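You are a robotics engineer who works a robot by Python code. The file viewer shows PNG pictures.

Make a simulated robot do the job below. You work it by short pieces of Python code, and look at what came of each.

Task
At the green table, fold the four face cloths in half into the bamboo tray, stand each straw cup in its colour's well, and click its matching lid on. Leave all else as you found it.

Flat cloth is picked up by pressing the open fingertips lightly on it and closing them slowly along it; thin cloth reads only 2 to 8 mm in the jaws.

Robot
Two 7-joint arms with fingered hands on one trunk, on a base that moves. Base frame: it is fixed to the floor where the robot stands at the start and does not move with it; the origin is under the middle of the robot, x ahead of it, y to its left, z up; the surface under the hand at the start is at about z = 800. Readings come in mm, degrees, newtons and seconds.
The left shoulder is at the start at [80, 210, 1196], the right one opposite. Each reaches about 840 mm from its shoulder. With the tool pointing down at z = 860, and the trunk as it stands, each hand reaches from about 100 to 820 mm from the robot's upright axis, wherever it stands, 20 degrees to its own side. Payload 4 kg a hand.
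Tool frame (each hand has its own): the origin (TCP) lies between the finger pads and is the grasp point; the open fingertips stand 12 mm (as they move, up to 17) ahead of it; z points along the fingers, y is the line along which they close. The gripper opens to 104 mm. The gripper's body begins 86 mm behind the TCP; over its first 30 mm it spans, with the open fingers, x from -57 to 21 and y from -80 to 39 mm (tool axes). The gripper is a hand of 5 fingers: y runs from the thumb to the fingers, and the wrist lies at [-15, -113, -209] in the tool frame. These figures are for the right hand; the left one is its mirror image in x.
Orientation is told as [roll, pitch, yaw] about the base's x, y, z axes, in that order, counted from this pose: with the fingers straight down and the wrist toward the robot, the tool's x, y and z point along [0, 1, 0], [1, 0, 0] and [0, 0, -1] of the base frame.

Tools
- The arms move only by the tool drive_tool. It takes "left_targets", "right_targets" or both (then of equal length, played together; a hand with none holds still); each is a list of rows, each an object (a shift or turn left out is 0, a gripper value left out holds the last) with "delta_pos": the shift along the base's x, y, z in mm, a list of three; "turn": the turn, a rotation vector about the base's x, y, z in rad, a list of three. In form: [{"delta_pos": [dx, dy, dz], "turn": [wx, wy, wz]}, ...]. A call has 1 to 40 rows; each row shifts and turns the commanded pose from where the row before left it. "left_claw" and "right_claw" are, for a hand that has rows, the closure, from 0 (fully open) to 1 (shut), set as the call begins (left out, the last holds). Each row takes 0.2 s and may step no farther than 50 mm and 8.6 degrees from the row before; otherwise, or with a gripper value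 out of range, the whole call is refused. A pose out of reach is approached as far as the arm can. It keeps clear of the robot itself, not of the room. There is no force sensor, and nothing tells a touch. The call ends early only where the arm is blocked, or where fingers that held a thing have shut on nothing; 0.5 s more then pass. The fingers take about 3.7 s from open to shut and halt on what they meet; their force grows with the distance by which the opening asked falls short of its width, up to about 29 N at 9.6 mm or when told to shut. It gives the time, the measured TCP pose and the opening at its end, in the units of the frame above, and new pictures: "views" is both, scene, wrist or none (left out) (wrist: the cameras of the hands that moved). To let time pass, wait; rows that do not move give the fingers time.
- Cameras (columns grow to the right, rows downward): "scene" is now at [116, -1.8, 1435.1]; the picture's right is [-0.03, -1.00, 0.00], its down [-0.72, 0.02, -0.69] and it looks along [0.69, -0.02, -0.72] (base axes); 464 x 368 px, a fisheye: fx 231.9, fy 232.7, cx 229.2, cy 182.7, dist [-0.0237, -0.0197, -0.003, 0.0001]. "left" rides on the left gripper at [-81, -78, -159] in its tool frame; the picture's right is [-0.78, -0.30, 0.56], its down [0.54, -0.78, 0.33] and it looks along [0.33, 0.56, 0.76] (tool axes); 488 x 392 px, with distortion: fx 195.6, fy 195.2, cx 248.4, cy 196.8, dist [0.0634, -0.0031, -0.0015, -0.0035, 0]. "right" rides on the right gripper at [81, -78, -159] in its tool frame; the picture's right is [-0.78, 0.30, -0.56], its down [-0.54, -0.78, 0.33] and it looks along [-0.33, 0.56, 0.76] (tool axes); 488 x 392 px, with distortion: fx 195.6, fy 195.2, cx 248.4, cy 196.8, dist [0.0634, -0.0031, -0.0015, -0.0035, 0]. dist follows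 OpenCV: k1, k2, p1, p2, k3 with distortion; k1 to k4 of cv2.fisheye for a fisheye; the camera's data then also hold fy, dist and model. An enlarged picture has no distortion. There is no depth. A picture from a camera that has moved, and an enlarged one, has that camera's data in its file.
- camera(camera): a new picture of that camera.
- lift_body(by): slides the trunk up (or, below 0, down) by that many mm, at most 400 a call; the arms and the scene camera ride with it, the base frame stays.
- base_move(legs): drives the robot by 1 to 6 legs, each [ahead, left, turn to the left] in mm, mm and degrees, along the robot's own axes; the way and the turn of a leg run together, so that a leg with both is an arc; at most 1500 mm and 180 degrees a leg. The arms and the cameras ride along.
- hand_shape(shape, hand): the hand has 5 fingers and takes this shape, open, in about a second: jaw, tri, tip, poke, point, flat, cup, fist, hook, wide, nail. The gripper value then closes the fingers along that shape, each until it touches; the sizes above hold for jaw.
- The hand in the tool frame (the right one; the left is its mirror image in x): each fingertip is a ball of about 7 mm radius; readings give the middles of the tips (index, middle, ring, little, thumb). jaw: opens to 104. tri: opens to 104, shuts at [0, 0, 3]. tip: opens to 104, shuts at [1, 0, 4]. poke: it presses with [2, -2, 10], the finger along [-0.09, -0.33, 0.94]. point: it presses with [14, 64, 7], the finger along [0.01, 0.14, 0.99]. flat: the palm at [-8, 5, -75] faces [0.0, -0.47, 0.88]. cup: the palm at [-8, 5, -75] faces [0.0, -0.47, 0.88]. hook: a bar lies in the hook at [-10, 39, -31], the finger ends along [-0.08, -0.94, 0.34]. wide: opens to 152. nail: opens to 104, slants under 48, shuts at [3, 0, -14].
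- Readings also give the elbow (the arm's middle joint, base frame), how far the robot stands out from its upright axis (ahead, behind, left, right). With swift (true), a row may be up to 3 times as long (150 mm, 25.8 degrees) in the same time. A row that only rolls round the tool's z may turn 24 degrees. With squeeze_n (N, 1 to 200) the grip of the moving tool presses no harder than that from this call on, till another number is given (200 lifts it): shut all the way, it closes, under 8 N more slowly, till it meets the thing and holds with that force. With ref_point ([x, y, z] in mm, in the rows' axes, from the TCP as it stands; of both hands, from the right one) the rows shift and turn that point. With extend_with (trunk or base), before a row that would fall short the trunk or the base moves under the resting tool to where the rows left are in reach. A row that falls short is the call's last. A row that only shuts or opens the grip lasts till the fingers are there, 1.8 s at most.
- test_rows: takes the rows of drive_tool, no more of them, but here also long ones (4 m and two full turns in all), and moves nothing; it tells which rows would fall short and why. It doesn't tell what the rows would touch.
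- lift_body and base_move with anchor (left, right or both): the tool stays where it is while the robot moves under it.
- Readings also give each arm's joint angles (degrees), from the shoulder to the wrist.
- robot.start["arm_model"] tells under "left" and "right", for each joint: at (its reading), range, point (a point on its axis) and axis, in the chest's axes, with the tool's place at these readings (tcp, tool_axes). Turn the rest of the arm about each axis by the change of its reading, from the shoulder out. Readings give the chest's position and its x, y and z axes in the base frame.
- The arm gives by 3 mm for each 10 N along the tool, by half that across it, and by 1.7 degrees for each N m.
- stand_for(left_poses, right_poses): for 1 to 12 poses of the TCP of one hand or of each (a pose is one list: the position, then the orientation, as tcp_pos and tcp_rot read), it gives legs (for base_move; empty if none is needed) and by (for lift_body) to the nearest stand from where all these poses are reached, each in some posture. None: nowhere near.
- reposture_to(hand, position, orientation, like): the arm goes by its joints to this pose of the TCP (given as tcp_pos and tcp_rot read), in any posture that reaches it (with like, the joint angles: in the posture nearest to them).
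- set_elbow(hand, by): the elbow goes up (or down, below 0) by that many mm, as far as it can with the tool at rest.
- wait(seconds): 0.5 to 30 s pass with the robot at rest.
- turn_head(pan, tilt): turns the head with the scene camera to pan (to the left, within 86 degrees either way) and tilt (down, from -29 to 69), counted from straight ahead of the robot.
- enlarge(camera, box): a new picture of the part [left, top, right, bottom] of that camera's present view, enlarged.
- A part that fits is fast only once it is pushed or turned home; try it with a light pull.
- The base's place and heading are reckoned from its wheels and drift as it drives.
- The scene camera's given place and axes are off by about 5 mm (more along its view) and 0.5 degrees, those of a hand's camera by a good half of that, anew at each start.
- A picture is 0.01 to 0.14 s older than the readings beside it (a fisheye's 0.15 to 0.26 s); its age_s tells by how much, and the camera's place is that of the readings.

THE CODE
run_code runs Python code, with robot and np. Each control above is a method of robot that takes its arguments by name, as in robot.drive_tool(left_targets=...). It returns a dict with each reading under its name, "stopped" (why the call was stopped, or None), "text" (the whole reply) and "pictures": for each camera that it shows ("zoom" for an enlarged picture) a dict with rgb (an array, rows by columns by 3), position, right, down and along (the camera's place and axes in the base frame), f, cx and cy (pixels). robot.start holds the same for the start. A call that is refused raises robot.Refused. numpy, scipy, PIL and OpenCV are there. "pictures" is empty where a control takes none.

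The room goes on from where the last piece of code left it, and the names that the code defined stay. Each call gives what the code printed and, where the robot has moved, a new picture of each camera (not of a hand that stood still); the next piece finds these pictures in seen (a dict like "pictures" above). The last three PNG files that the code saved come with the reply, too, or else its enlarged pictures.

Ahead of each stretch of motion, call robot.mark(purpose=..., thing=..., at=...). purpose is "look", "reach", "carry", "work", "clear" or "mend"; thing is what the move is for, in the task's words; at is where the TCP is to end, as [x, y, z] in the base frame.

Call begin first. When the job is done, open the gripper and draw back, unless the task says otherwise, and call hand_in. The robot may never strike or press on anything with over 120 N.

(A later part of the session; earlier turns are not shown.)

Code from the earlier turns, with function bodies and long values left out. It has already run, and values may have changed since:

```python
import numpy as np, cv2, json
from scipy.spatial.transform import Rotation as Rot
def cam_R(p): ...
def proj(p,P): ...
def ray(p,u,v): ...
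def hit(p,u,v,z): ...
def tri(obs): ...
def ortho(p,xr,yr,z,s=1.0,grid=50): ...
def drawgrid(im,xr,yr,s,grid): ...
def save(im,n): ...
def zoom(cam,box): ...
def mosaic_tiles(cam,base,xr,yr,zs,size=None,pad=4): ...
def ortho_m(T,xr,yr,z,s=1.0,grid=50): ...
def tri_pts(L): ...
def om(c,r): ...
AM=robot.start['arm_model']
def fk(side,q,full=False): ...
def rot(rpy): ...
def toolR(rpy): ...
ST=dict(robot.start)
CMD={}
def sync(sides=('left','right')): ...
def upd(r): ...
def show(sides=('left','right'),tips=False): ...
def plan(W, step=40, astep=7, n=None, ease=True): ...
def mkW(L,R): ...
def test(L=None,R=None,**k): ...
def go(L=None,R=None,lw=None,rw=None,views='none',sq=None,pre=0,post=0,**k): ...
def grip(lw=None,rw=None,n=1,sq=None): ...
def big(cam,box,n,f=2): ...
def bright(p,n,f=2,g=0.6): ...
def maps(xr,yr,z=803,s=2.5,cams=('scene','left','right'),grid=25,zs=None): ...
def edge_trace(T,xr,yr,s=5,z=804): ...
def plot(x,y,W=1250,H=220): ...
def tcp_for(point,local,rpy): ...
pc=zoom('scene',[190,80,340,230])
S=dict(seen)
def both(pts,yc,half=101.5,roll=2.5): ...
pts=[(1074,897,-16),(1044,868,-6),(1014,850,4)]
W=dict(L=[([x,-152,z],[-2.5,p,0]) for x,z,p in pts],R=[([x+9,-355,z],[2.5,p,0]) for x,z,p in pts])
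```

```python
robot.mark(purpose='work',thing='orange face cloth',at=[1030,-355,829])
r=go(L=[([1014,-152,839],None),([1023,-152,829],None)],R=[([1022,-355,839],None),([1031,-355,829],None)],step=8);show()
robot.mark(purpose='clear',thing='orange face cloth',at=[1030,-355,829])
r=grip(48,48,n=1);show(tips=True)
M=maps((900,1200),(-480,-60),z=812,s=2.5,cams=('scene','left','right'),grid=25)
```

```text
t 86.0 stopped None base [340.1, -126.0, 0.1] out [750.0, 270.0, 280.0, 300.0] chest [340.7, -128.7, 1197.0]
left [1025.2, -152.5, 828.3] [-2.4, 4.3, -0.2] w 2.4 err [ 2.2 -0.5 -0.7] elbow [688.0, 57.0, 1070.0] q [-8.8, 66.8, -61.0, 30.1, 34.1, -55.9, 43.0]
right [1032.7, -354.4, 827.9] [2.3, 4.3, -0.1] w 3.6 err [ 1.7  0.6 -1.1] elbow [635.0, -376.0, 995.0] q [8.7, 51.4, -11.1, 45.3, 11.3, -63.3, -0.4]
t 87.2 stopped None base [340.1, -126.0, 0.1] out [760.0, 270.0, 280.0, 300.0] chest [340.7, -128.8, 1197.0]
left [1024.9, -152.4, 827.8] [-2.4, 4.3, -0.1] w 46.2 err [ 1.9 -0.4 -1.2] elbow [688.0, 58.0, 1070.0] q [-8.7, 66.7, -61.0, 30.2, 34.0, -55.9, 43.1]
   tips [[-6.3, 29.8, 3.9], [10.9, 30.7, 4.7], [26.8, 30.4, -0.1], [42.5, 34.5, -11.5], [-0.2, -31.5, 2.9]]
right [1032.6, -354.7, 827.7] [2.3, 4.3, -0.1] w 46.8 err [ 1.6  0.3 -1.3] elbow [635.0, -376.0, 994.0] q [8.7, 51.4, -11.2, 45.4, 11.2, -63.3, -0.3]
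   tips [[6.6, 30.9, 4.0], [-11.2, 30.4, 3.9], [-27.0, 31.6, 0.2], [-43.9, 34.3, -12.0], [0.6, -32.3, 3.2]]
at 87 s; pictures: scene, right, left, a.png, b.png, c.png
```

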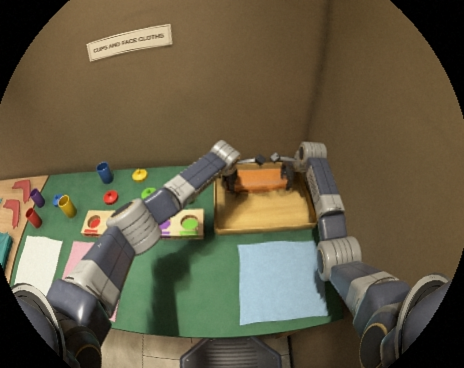

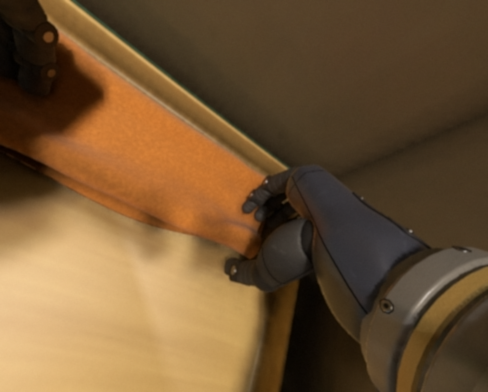

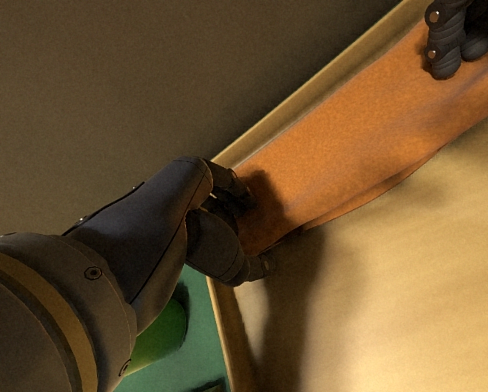

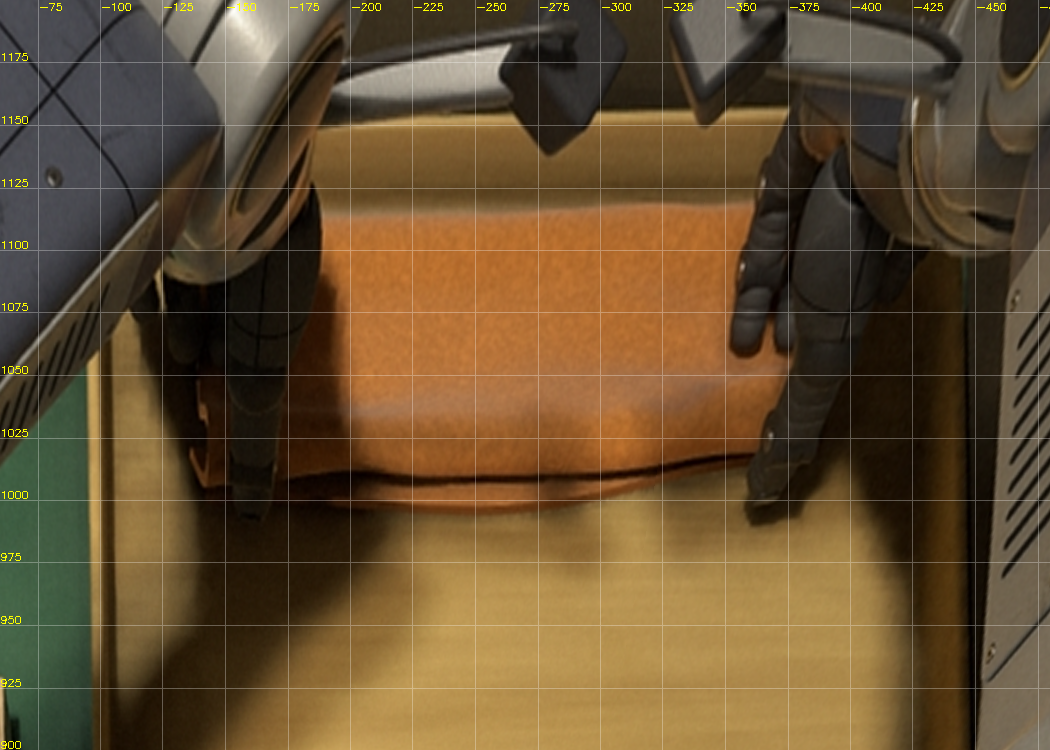

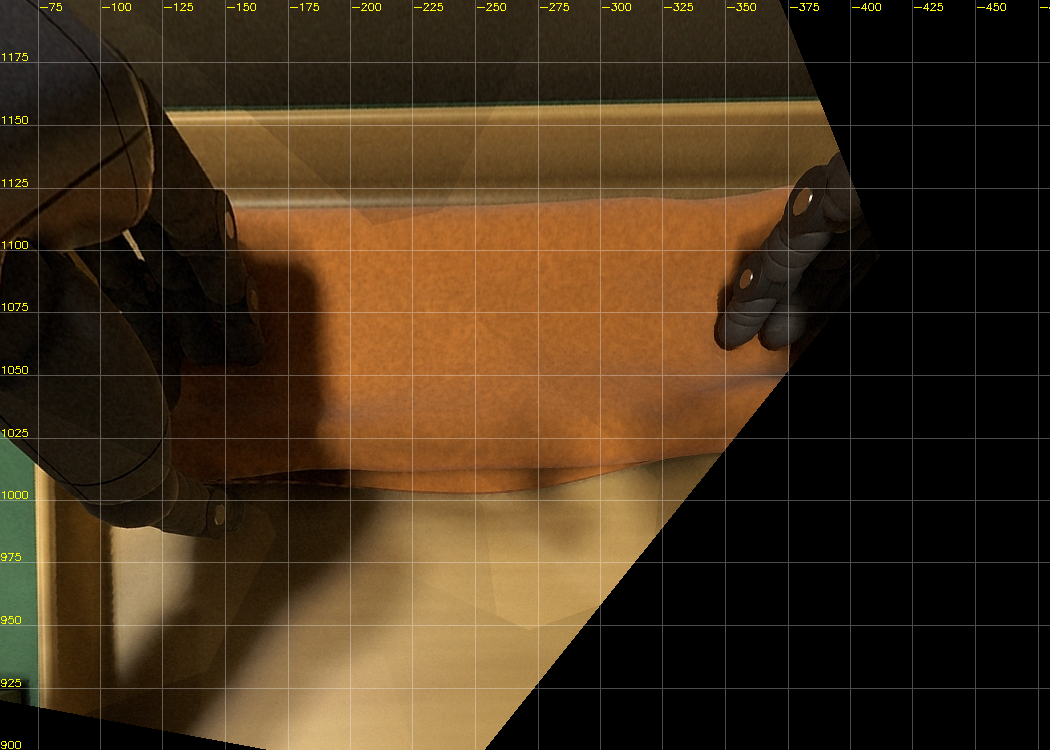

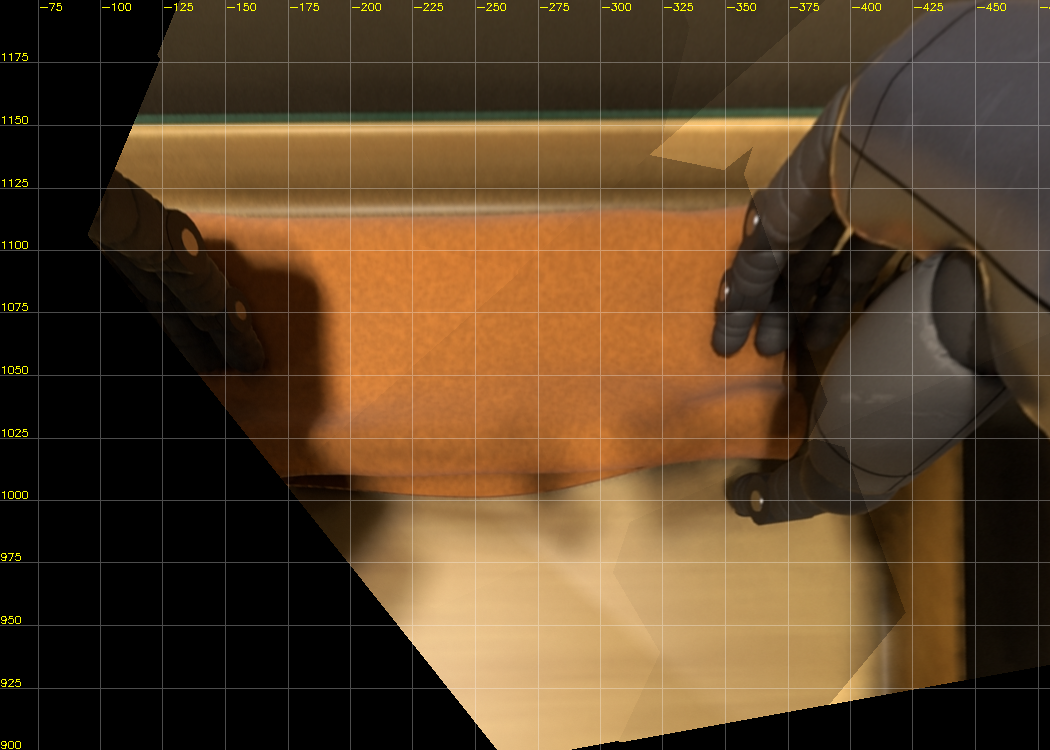

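```python
def chestT():
    return np.array(ST['chest position'],float),np.array(ST['chest axes'],float).T
def ik_step(side,q,p,R,W=None):
    q=np.array(q,float);W=np.ones(7) if W is None else W
    for it in range(8):
        t,Rt=fk(side,q);e=np.r_[(p-t)/300,Rot.from_matrix(R@Rt.T).as_rotvec()]
        if np.abs(e).max()<2e-4: break
        J=np.zeros((6,7))
        for i in range(7):
            d=q.copy();d[i]+=0.05;t2,R2=fk(side,d);J[:,i]=np.r_[(t2-t)/300,Rot.from_matrix(R2@Rt.T).as_rotvec()]/np.radians(0.05)
        q+=np.degrees(W*(J.T@np.linalg.solve((J*W)@J.T+1e-4*np.eye(6),e)))
    return q,np.linalg.norm(p-fk(side,q)[0])
def sim(side,wps,q=None,C=None,start=None,verbose=True):
    q=np.array(ST[side+'_joint angles'] if q is None else q,float)
    c,A=chestT() if C is None else C
    last=np.r_[CMD[side][0],CMD[side][1]] if start is None else np.array(start,float)
    for p,r in wps:
        nxt=np.r_[p,last[3:] if r is None else r];n=max(2,int(np.abs(nxt-last)[:3].max()/20),int(np.abs(nxt-last)[3:].max()/5))
        for k in range(1,n+1):
            x=last+(nxt-last)*k/n;q,err=ik_step(side,q,A.T@(x[:3]-c),A.T@toolR(x[3:]))
        last=nxt;pts=fk(side,q,True)[2]
        if verbose: print(side,np.array(p),'q',q,'elbow',A@pts[3]+c,'wrist',A@pts[5]+c,'err %.1f'%err)
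    return q
C0=(np.array([3,0.4,1195.3]),np.eye(3))
sim('right',[([665,-93,845],[2,0,0]),([665,-100,960],[2.5,-9,0]),([650,-231,1065],[2.5,-20,0])],q=AM['right']['at'],C=C0,start=[528,-134,967,0,0,0])
sim('left',[([660,111,845],[-2,0,0]),([665,103,960],[-2.5,-9,0]),([650,-28,1065],[-2.5,-20,0])],q=AM['left']['at'],C=C0,start=[395,225,969,0,0,0])
print()
sim('right',[([1000,-355,890],[2.5,0,0]),([800,-380,890],[2.5,0,0]),([668,-387,813],None)])
sim('left',[([1000,-152,890],[-2.5,0,0]),([800,-180,890],[-2.5,0,0]),([668,-184,813],None)])
```

```text
right [665 -93 845] q [ -2.9  44.6 -16.7  59.5   2.2 -66.9  19.1] elbow [ 277.7 -206.1  968.6] wrist [ 551.6 -115.4 1053.6] err 0.0
right [ 665 -100  960] q [ -1.2  47.3 -16.3  75.2   1.5 -76.2  18.2] elbow [ 288.2 -211.6  978.1] wrist [ 520.4 -124.2 1148.1] err 0.0
right [ 650 -231 1065] q [ 13.6  49.1  -9.9  90.2  12.  -81.4   2.2] elbow [ 287.9 -263.7  984.5] wrist [ 472.1 -255.2 1222. ] err 0.0
left [660 111 845] q [ 20.8  58.3 -68.7  62.2  31.2 -60.9  40.6] elbow [ 309.2  316.7 1032.5] wrist [ 546.6  133.3 1053.6] err 0.0
left [665 103 960] q [ 23.5  64.9 -65.7  75.4  29.3 -68.9  44.7] elbow [ 319.4  333.4 1061.5] wrist [ 520.4  127.1 1148.1] err 0.0
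left [ 650  -28 1065] q [  5.4  75.2 -64.4  76.4  19.9 -79.1  59.8] elbow [ 365.5  254.6 1111.3] wrist [ 472.1   -3.9 1222. ] err 0.0

right [1000 -355  890] q [ 11.   45.6 -11.2  66.3  10.6 -74.    0.8] elbow [ 613.5 -381.7  972.3] wrist [ 886.6 -379.2 1098.4] err 0.0
right [ 800 -380  890] q [ 21.8  13.7  -9.4 114.   11.3 -91.1  -7.3] elbow [ 464.2 -361.6  900.5] wrist [ 686.6 -404.2 1098.4] err 0.0
right [ 668 -387  813] q [ 29.1 -21.9  -1.1 126.7  18.8 -72.8 -27.8] elbow [ 303.3 -276.1  926.1] wrist [ 554.5 -411.2 1021.3] err 0.0
left [1000 -152  890] q [ -0.4  65.9 -63.4  51.9  28.9 -66.9  50.8] elbow [ 688.6   96.2 1066.4] wrist [ 886.6 -127.9 1098.4] err 0.0
left [ 800 -180  890] q [  6.7  50.9 -74.3  96.2  15.2 -94.   72.6] elbow [ 643.5  126.2 1003.4] wrist [ 686.6 -155.9 1098.4] err 0.0
left [ 668 -184  813] q [ 10.5  33.9 -94.9 106.4  -3.2 -98.3  87.2] elbow [580.3 130.9 949. ] wrist [ 554.6 -159.9 1021.4] err 0.0
at 87 s; pictures: none, as the robot has not moved
```

```python
M=maps((500,840),(-470,-110),z=804,s=2.5,cams=('scene',),grid=25)
save(ortho_m(M['scene'],(500,840),(-470,-110),804,2.5,25),'blue.png')
Lw=[([1015,-152,872],[-2.5,2,0]),([860,-170,890],[-2.5,0,0]),([690,-181,872],[-2.5,-1,0]),([670,-182,845],[-2.5,-1,0])]
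Rw=[([1023,-355,872],[2.5,2,0]),([860,-373,890],[2.5,0,0]),([690,-384,872],[2.5,-1,0]),([670,-385,845],[2.5,-1,0])]
test(L=Lw,R=Rw,step=35)
```

```text
every row is in reach
at 87 s; pictures: scene, a.png, blue.png
```

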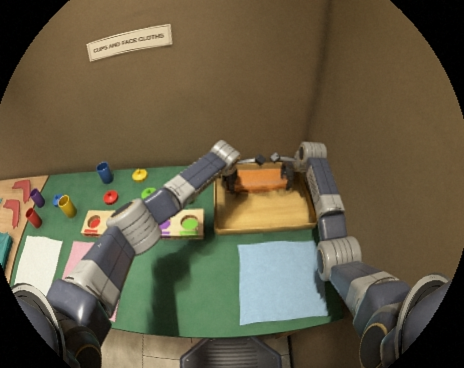

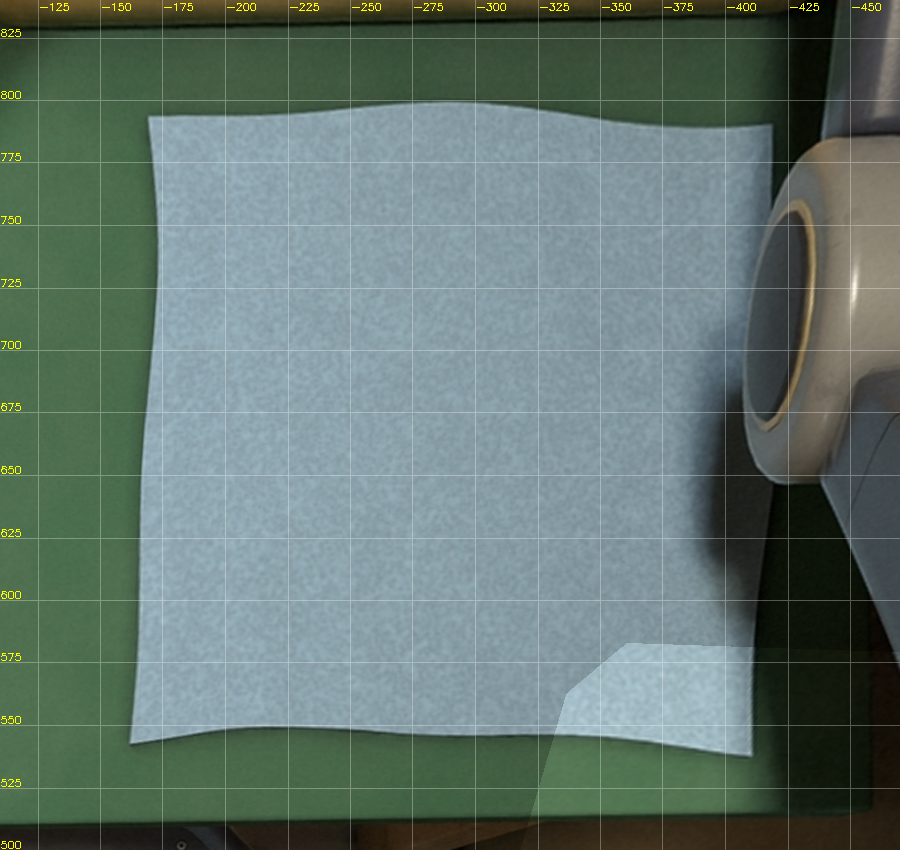

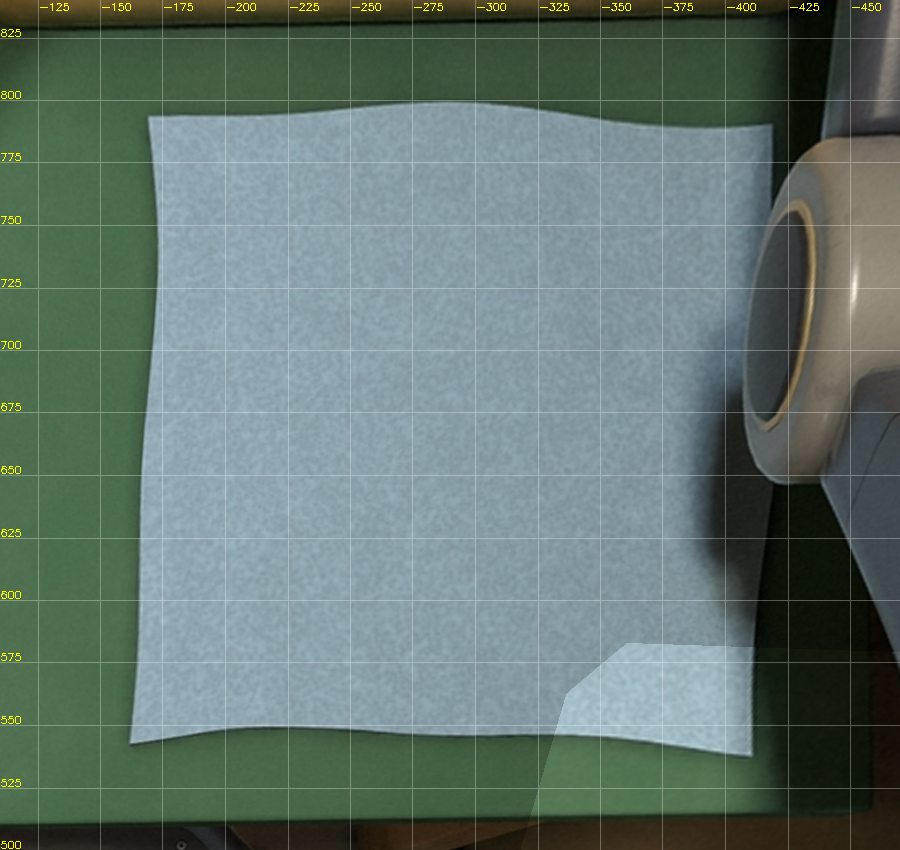

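```python
robot.mark(purpose='clear',thing='orange face cloth',at=[930,-365,895])
r=go(L=[([1015,-152,872],[-2.5,2,0]),([930,-162,895],[-3,0,0])],R=[([1023,-355,872],[2.5,2,0]),([930,-365,895],[2,0,0])],step=32);show()
M=maps((900,1200),(-480,-60),z=812,s=2.5,cams=('scene','left','right'),grid=25)
```

```text
t 88.9 stopped None base [340.1, -126.0, 0.1] out [660.0, 270.0, 320.0, 300.0] chest [339.8, -128.8, 1196.7]
left [931.5, -162.0, 894.5] [-3.0, 0.2, 0.0] w 46.5 err [ 1.5  0.  -0.5] elbow [673.0, 123.0, 1045.0] q [5.0, 61.1, -67.8, 71.5, 25.2, -77.1, 59.9]
right [931.1, -364.5, 893.7] [2.3, 0.3, -0.3] w 46.8 err [ 1.1  0.5 -1.3] elbow [565.0, -380.0, 939.0] q [14.4, 34.6, -10.8, 85.7, 9.9, -82.8, -0.4]
at 89 s; pictures: scene, right, left, a.png, b.png, c.png
```

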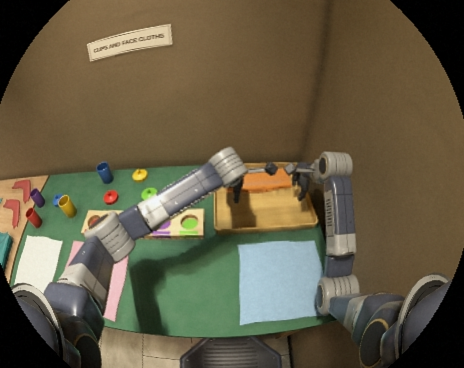

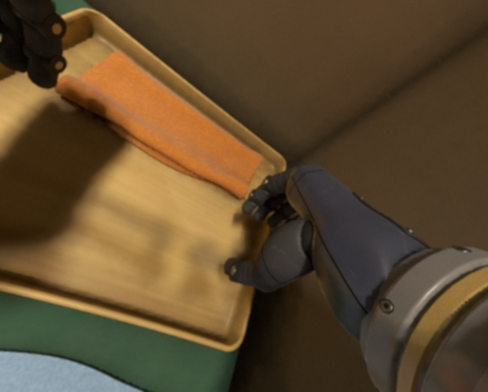

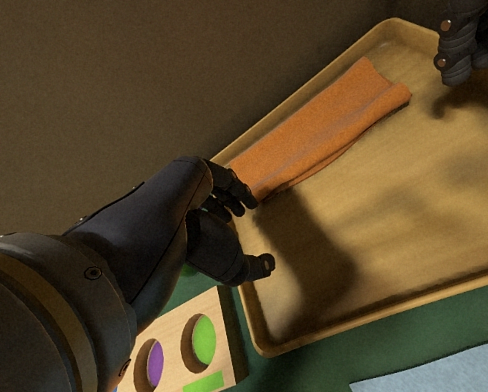

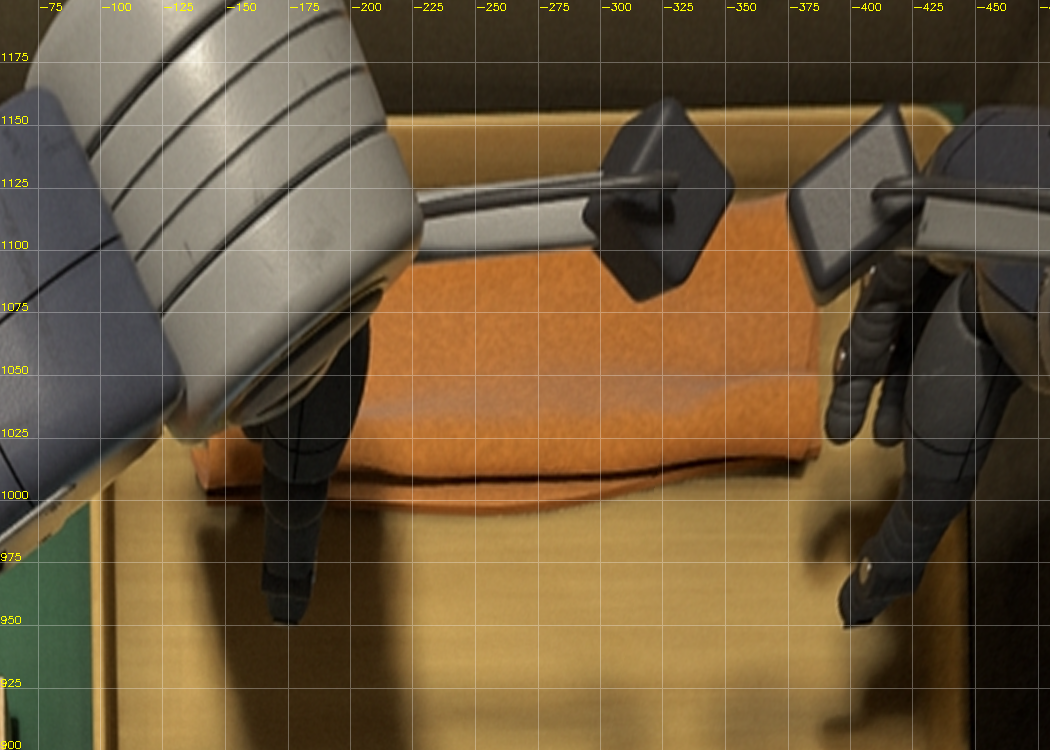

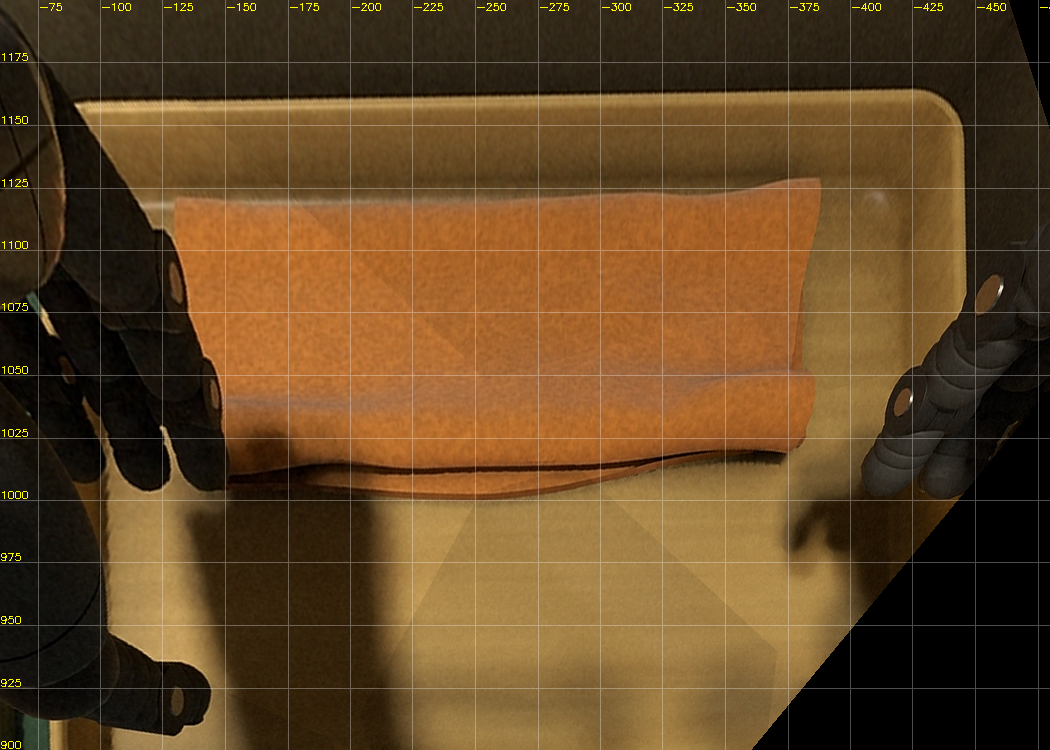

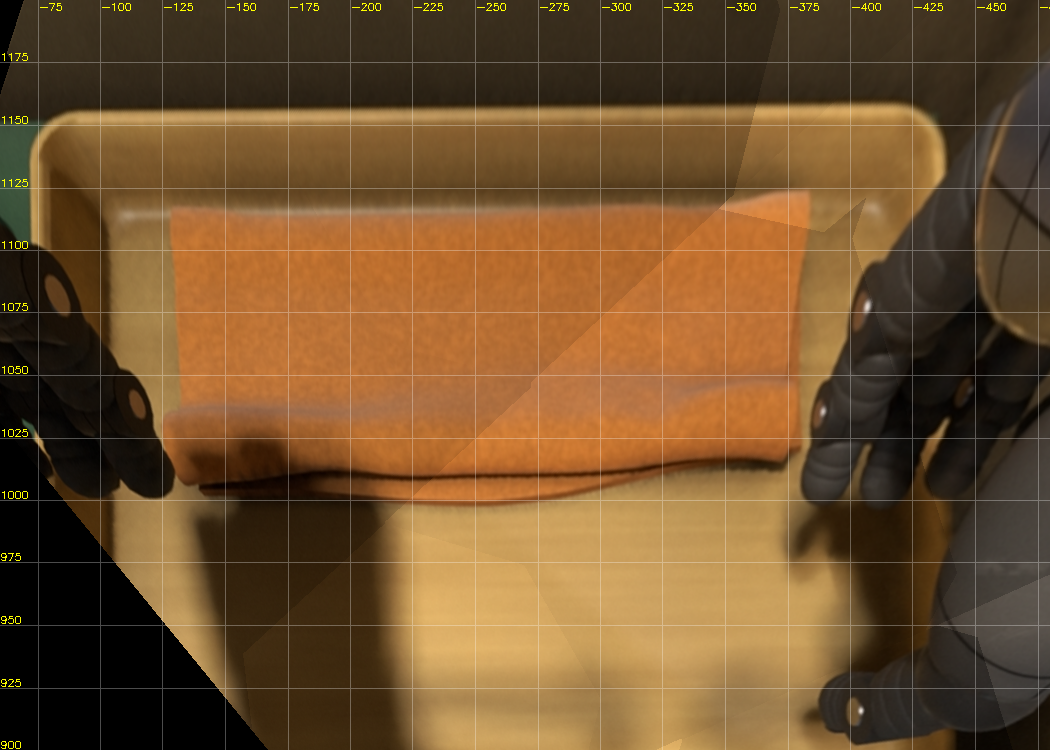

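```python
bright(zoom('left',[340,45,425,130]),'a',g=0.6);bright(zoom('right',[45,45,130,130]),'b',g=0.6)
robot.mark(purpose='reach',thing='blue face cloth',at=[668,-391,813])
r=go(L=[([800,-178,888],[-3,0,0]),([690,-187,872],[-3,-1,0]),([673,-188,845],[-3,-1,0])],R=[([800,-381,888],[2,0,0]),([688,-390,872],[2,-1,0]),([669,-391,845],[2,-1,0])],lw=52,rw=52,step=32);show()
```

```text
t 91.4 stopped None base [340.1, -126.0, 0.1] out [400.0, 270.0, 310.0, 340.0] chest [338.0, -128.4, 1195.6]
left [674.1, -187.7, 844.8] [-2.9, -1.0, 0.2] w 51.6 err [ 1.1  0.3 -0.2] elbow [604.0, 121.0, 964.0] q [6.0, 39.5, -91.0, 109.1, 1.6, -103.1, 88.7]
right [670.2, -390.6, 843.5] [2.3, -0.8, 0.2] w 51.0 err [ 1.2  0.4 -1.5] elbow [317.0, -283.0, 917.0] q [29.2, -18.3, -0.2, 130.9, 19.4, -79.8, -26.4]
at 91 s; pictures: scene, right, left, a.png, b.png
```

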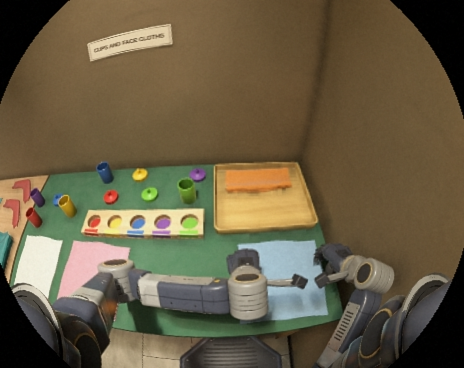

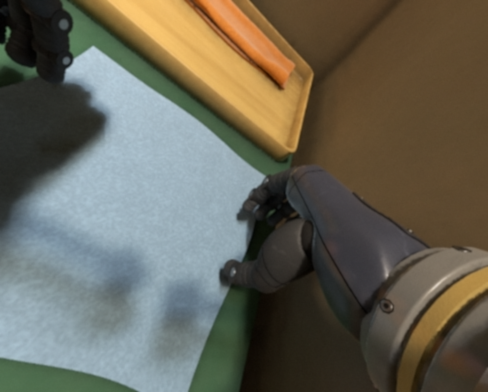

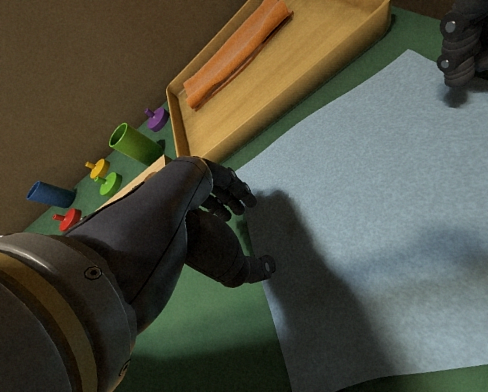

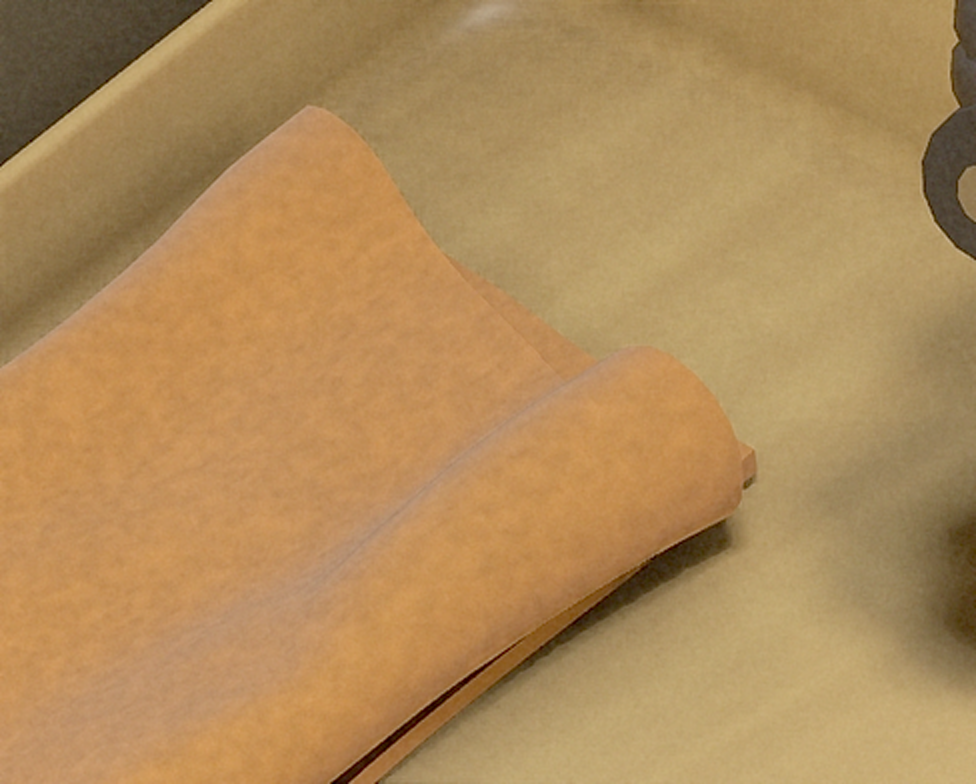

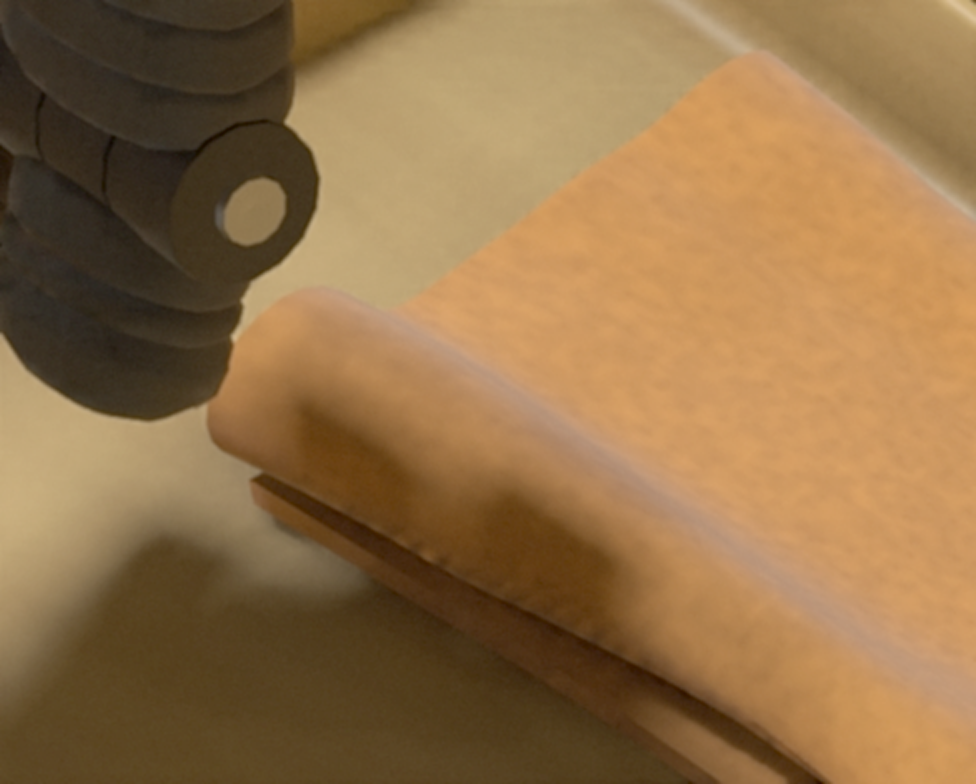

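```python
M=maps((500,840),(-470,-110),z=804,s=2.5,cams=('left','right'),grid=25)
```

```text
at 91 s; pictures: a.png, b.png
```

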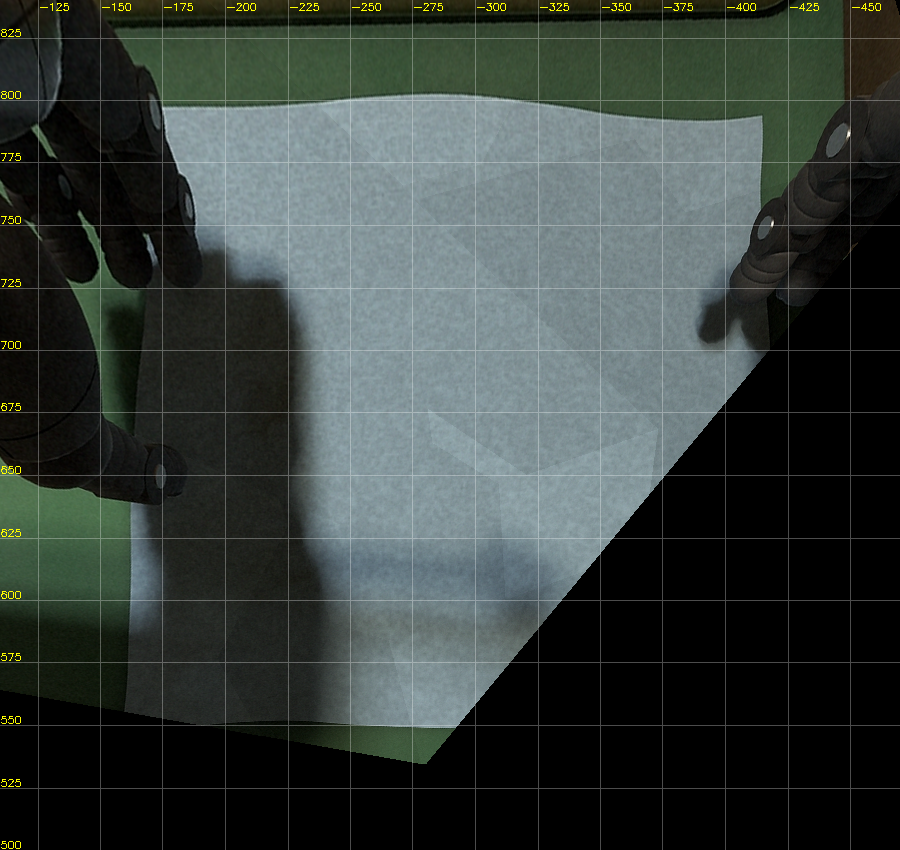

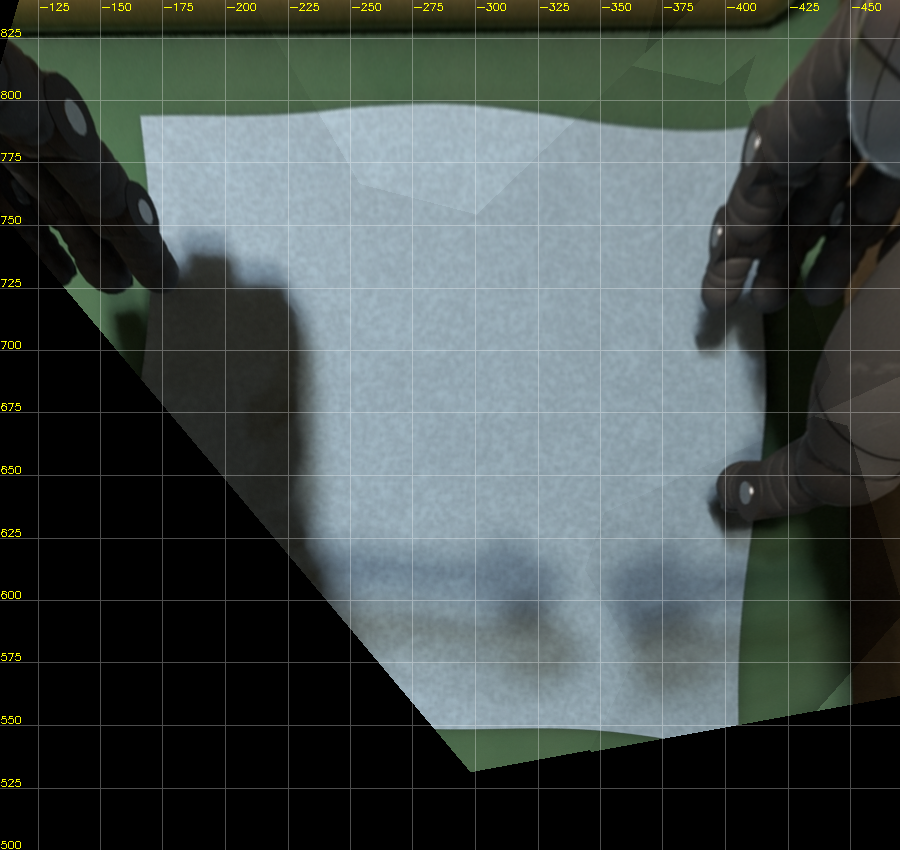

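```python
robot.mark(purpose='reach',thing='blue face cloth',at=[666,-391,813])
r=go(L=[([672,-188,813.3],[-2.7,-1.1,0])],R=[([666,-391,813.8],[2,-1.1,0])],step=10,post=1);show(tips=True)
robot.mark(purpose='work',thing='blue face cloth',at=[666,-391,813])
r=grip(18,18);show(tips=True)
bright(zoom('right',[150,150,300,300]),'a',g=0.8);bright(zoom('left',[200,150,350,300]),'b',g=0.6)
```

```text
t 92.6 stopped None base [340.1, -126.0, 0.1] out [400.0, 270.0, 310.0, 340.0] chest [337.3, -128.0, 1197.0]
left [673.5, -188.0, 814.4] [-3.1, -1.0, 0.2] w 51.9 err [1.5 0.  1.1] elbow [592.0, 130.0, 957.0] q [9.0, 36.6, -95.5, 105.4, -1.5, -97.7, 90.0]
   tips [[-6.1, 32.9, 4.0], [10.3, 33.2, 3.5], [27.5, 33.3, -0.5], [43.3, 35.5, -12.3], [0.3, -34.5, 2.9]]
right [667.5, -390.3, 814.7] [2.2, -1.0, 0.2] w 51.3 err [1.5 0.7 0.9] elbow [303.0, -270.0, 927.0] q [31.1, -22.2, -1.3, 126.7, 20.3, -72.5, -30.2]
   tips [[5.3, 32.1, 4.3], [-10.9, 33.1, 4.1], [-28.6, 32.9, 0.4], [-42.8, 35.6, -12.1], [0.3, -33.9, 2.0]]
t 94.3 stopped None base [340.1, -126.0, 0.1] out [390.0, 270.0, 310.0, 340.0] chest [337.8, -128.1, 1196.8]
left [673.6, -187.7, 813.4] [-2.9, -0.9, 0.2] w 11.1 err [1.6 0.3 0.1] elbow [592.0, 130.0, 957.0] q [9.0, 36.6, -95.6, 105.4, -1.6, -97.8, 90.1]
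   tips [[-6.4, 9.3, 2.8], [11.1, 9.7, 1.6], [27.1, 8.4, -0.3], [42.7, 9.9, -11.8], [-0.7, -1.9, -1.4]]
right [667.8, -389.9, 814.3] [2.3, -1.0, 0.2] w 12.0 err [1.8 1.1 0.5] elbow [303.0, -270.0, 927.0] q [31.1, -22.3, -1.2, 126.7, 20.4, -72.4, -30.2]
   tips [[4.9, 8.7, 2.8], [-10.6, 8.9, 2.3], [-27.6, 7.1, 1.2], [-43.0, 8.7, -11.7], [1.7, -8.0, -0.5]]
at 95 s; pictures: scene, right, left, a.png, b.png
```

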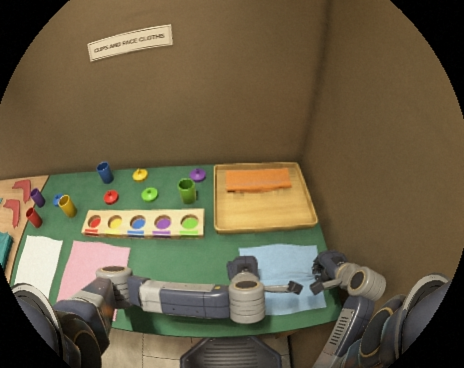

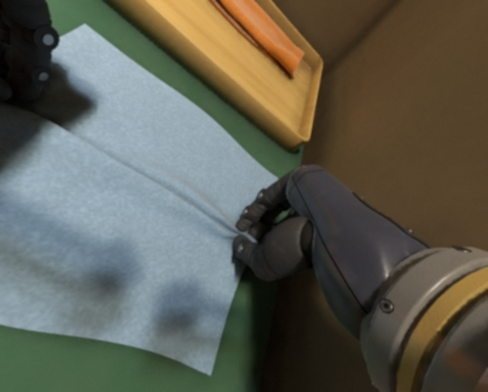

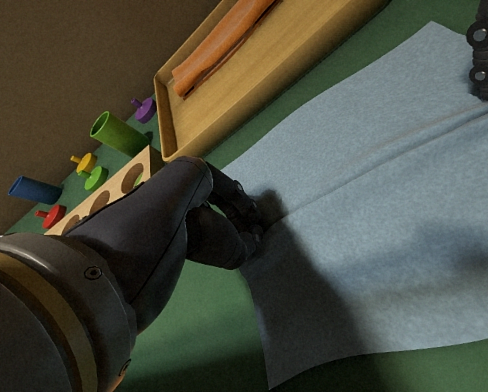

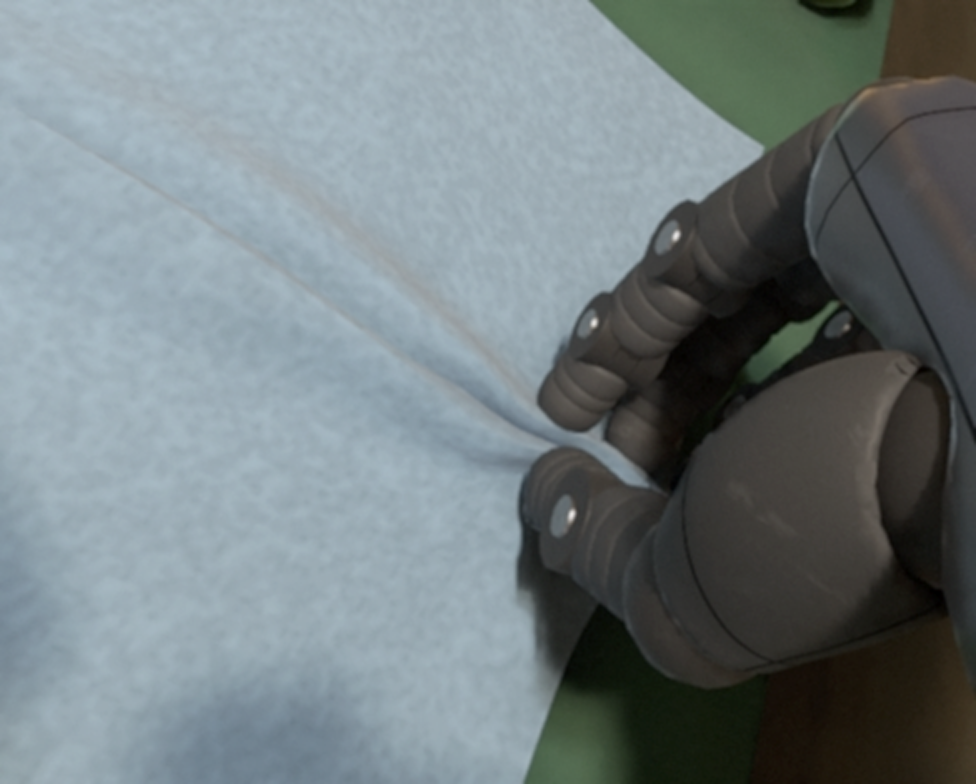

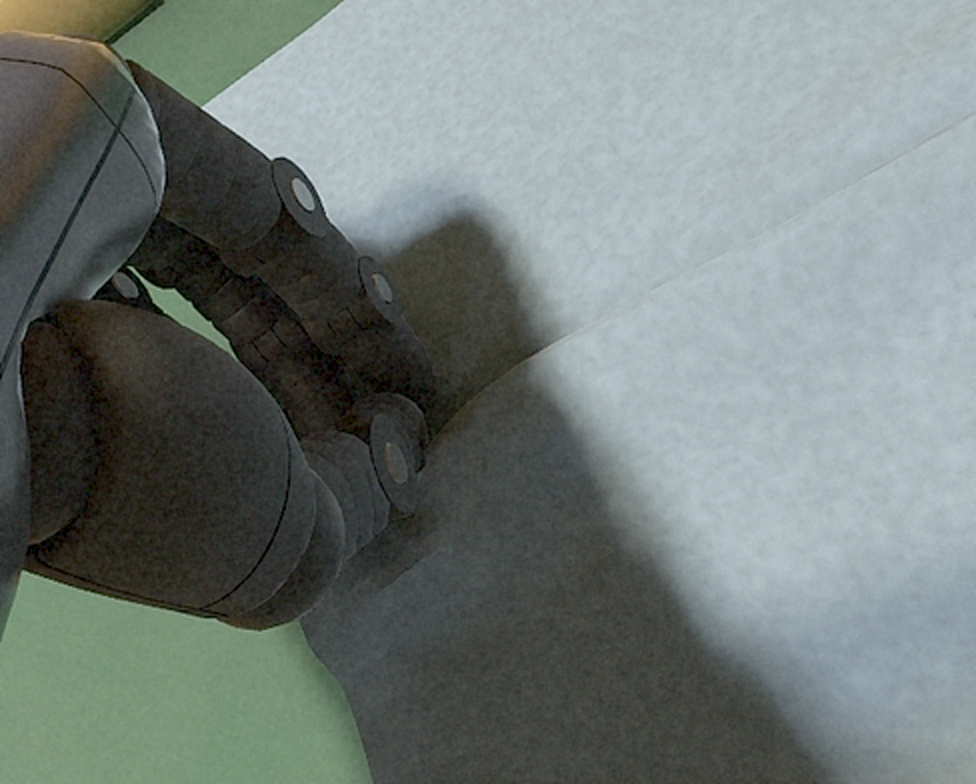

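```python
M=maps((500,840),(-470,-110),z=804,s=2.5,cams=('left','right'),grid=25)
bright(zoom('left',[220,195,302,277]),'c',g=0.4)
```

```text
at 95 s; pictures: a.png, b.png, c.png
```

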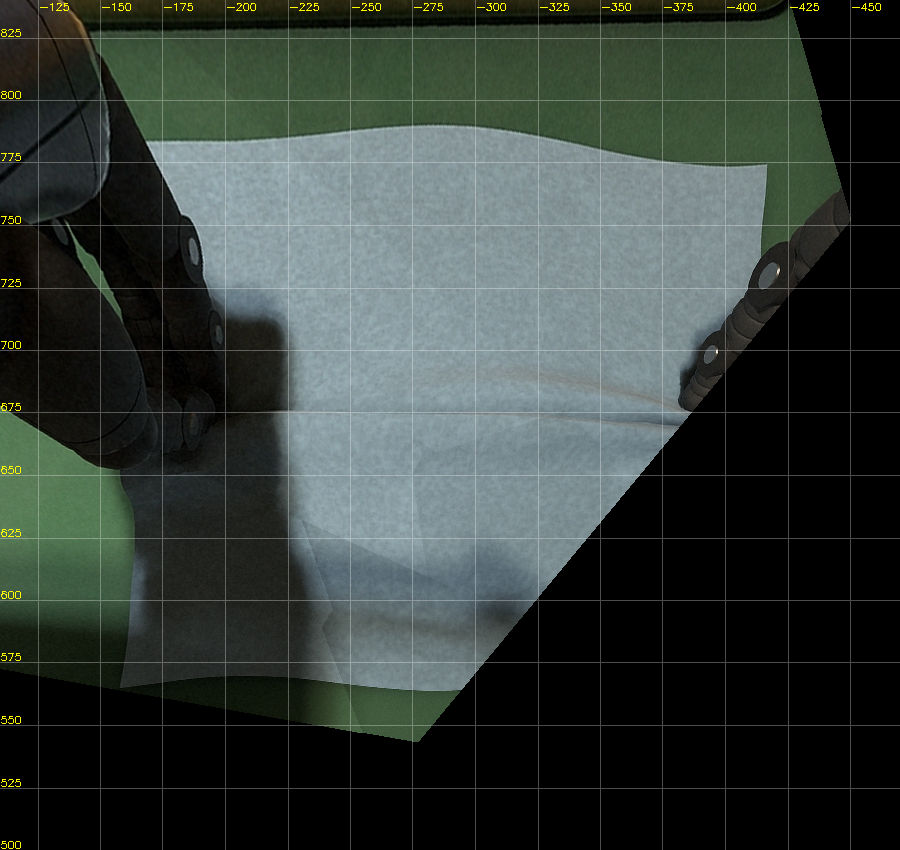

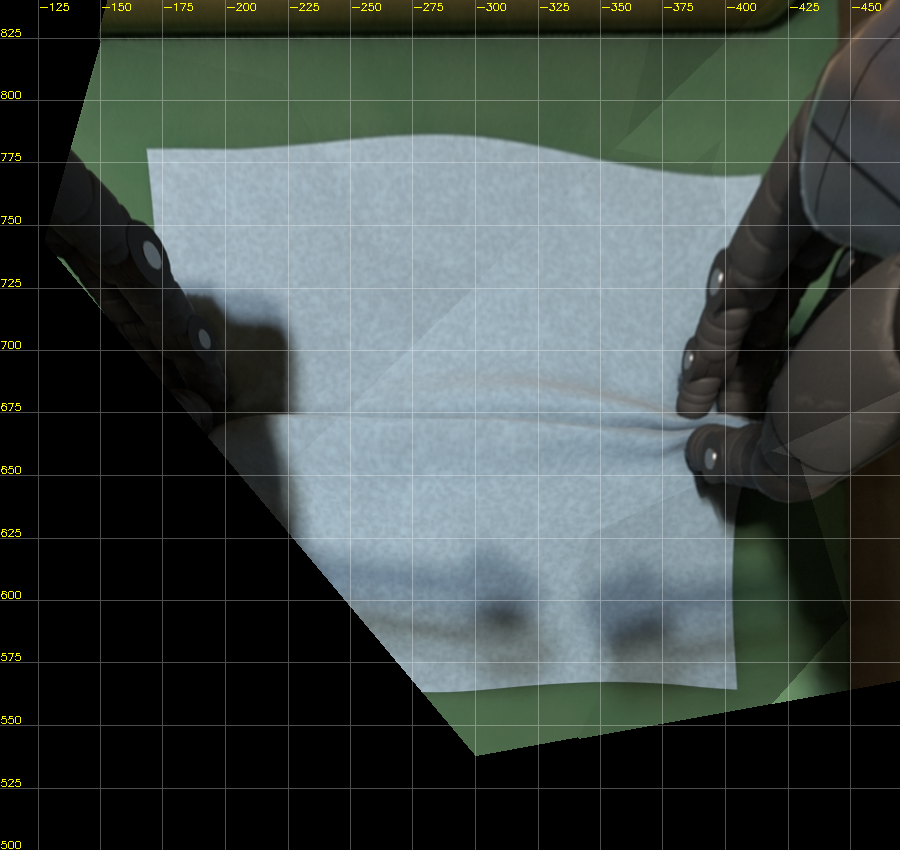

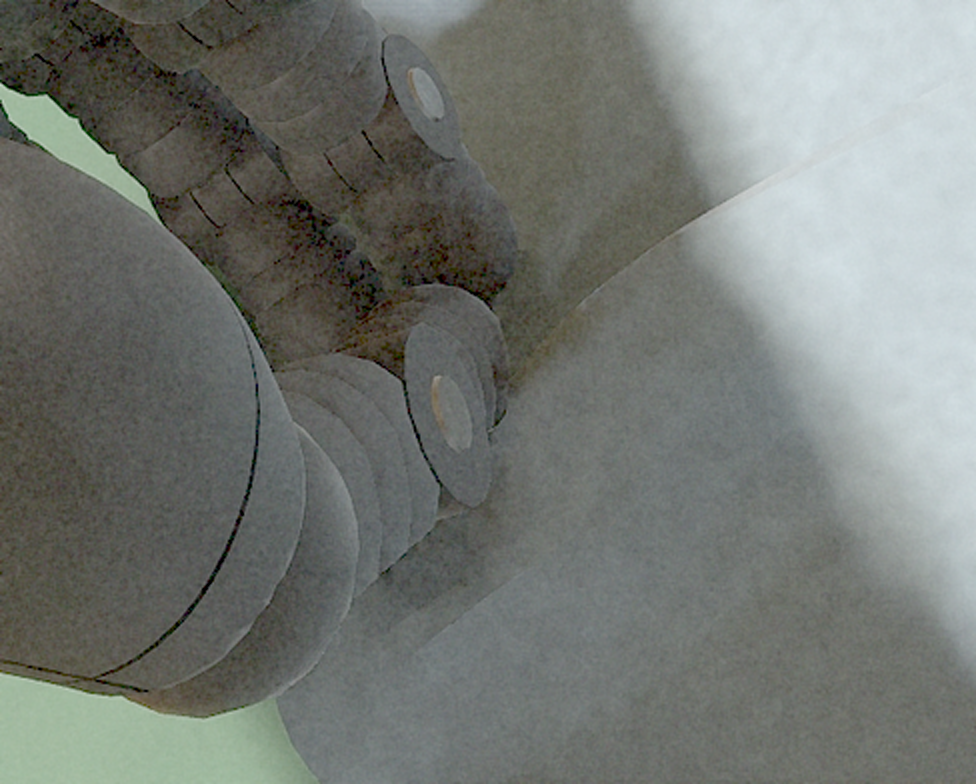

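```python
robot.mark(purpose='mend',thing='blue face cloth',at=[674,-188,828])
pr=CMD['right'][0]
r=go(L=[([672,-188,829],None)],R=[(pr+[0,0,1.5],None)],rw=4,step=8)
r=go(L=[([674,-188,829],None)],lw=52,post=5);show(tips=True)
M=maps((500,840),(-470,-110),z=804,s=2.5,cams=('left','right'),grid=25)
bright(zoom('right',[190,180,290,280]),'c',g=0.8)
```

```text
t 97.7 stopped None base [340.1, -126.0, 0.1] out [410.0, 270.0, 310.0, 340.0] chest [337.9, -128.1, 1196.7]
left [675.8, -188.3, 828.2] [-2.9, -0.9, 0.1] w 51.3 err [ 1.8 -0.3 -0.8] elbow [596.0, 126.0, 959.0] q [7.6, 37.5, -92.9, 106.8, -0.4, -100.0, 88.7]
   tips [[-5.2, 33.4, 4.3], [11.1, 32.8, 4.7], [26.7, 34.2, -0.4], [43.3, 35.4, -12.2], [0.2, -34.4, 3.0]]
right [668.6, -390.5, 817.8] [2.2, -1.1, 0.2] w 0.0 err [2.6 0.5 2.5] elbow [304.0, -271.0, 926.0] q [31.1, -21.9, -1.2, 127.2, 20.2, -73.0, -29.9]
   tips [[6.6, 4.3, 4.8], [-11.1, 5.0, 4.1], [-28.4, 0.8, -0.1], [-42.4, 2.0, -12.1], [2.8, -12.6, 2.3]]
at 98 s; pictures: scene, right, left, a.png, b.png, c.png
```

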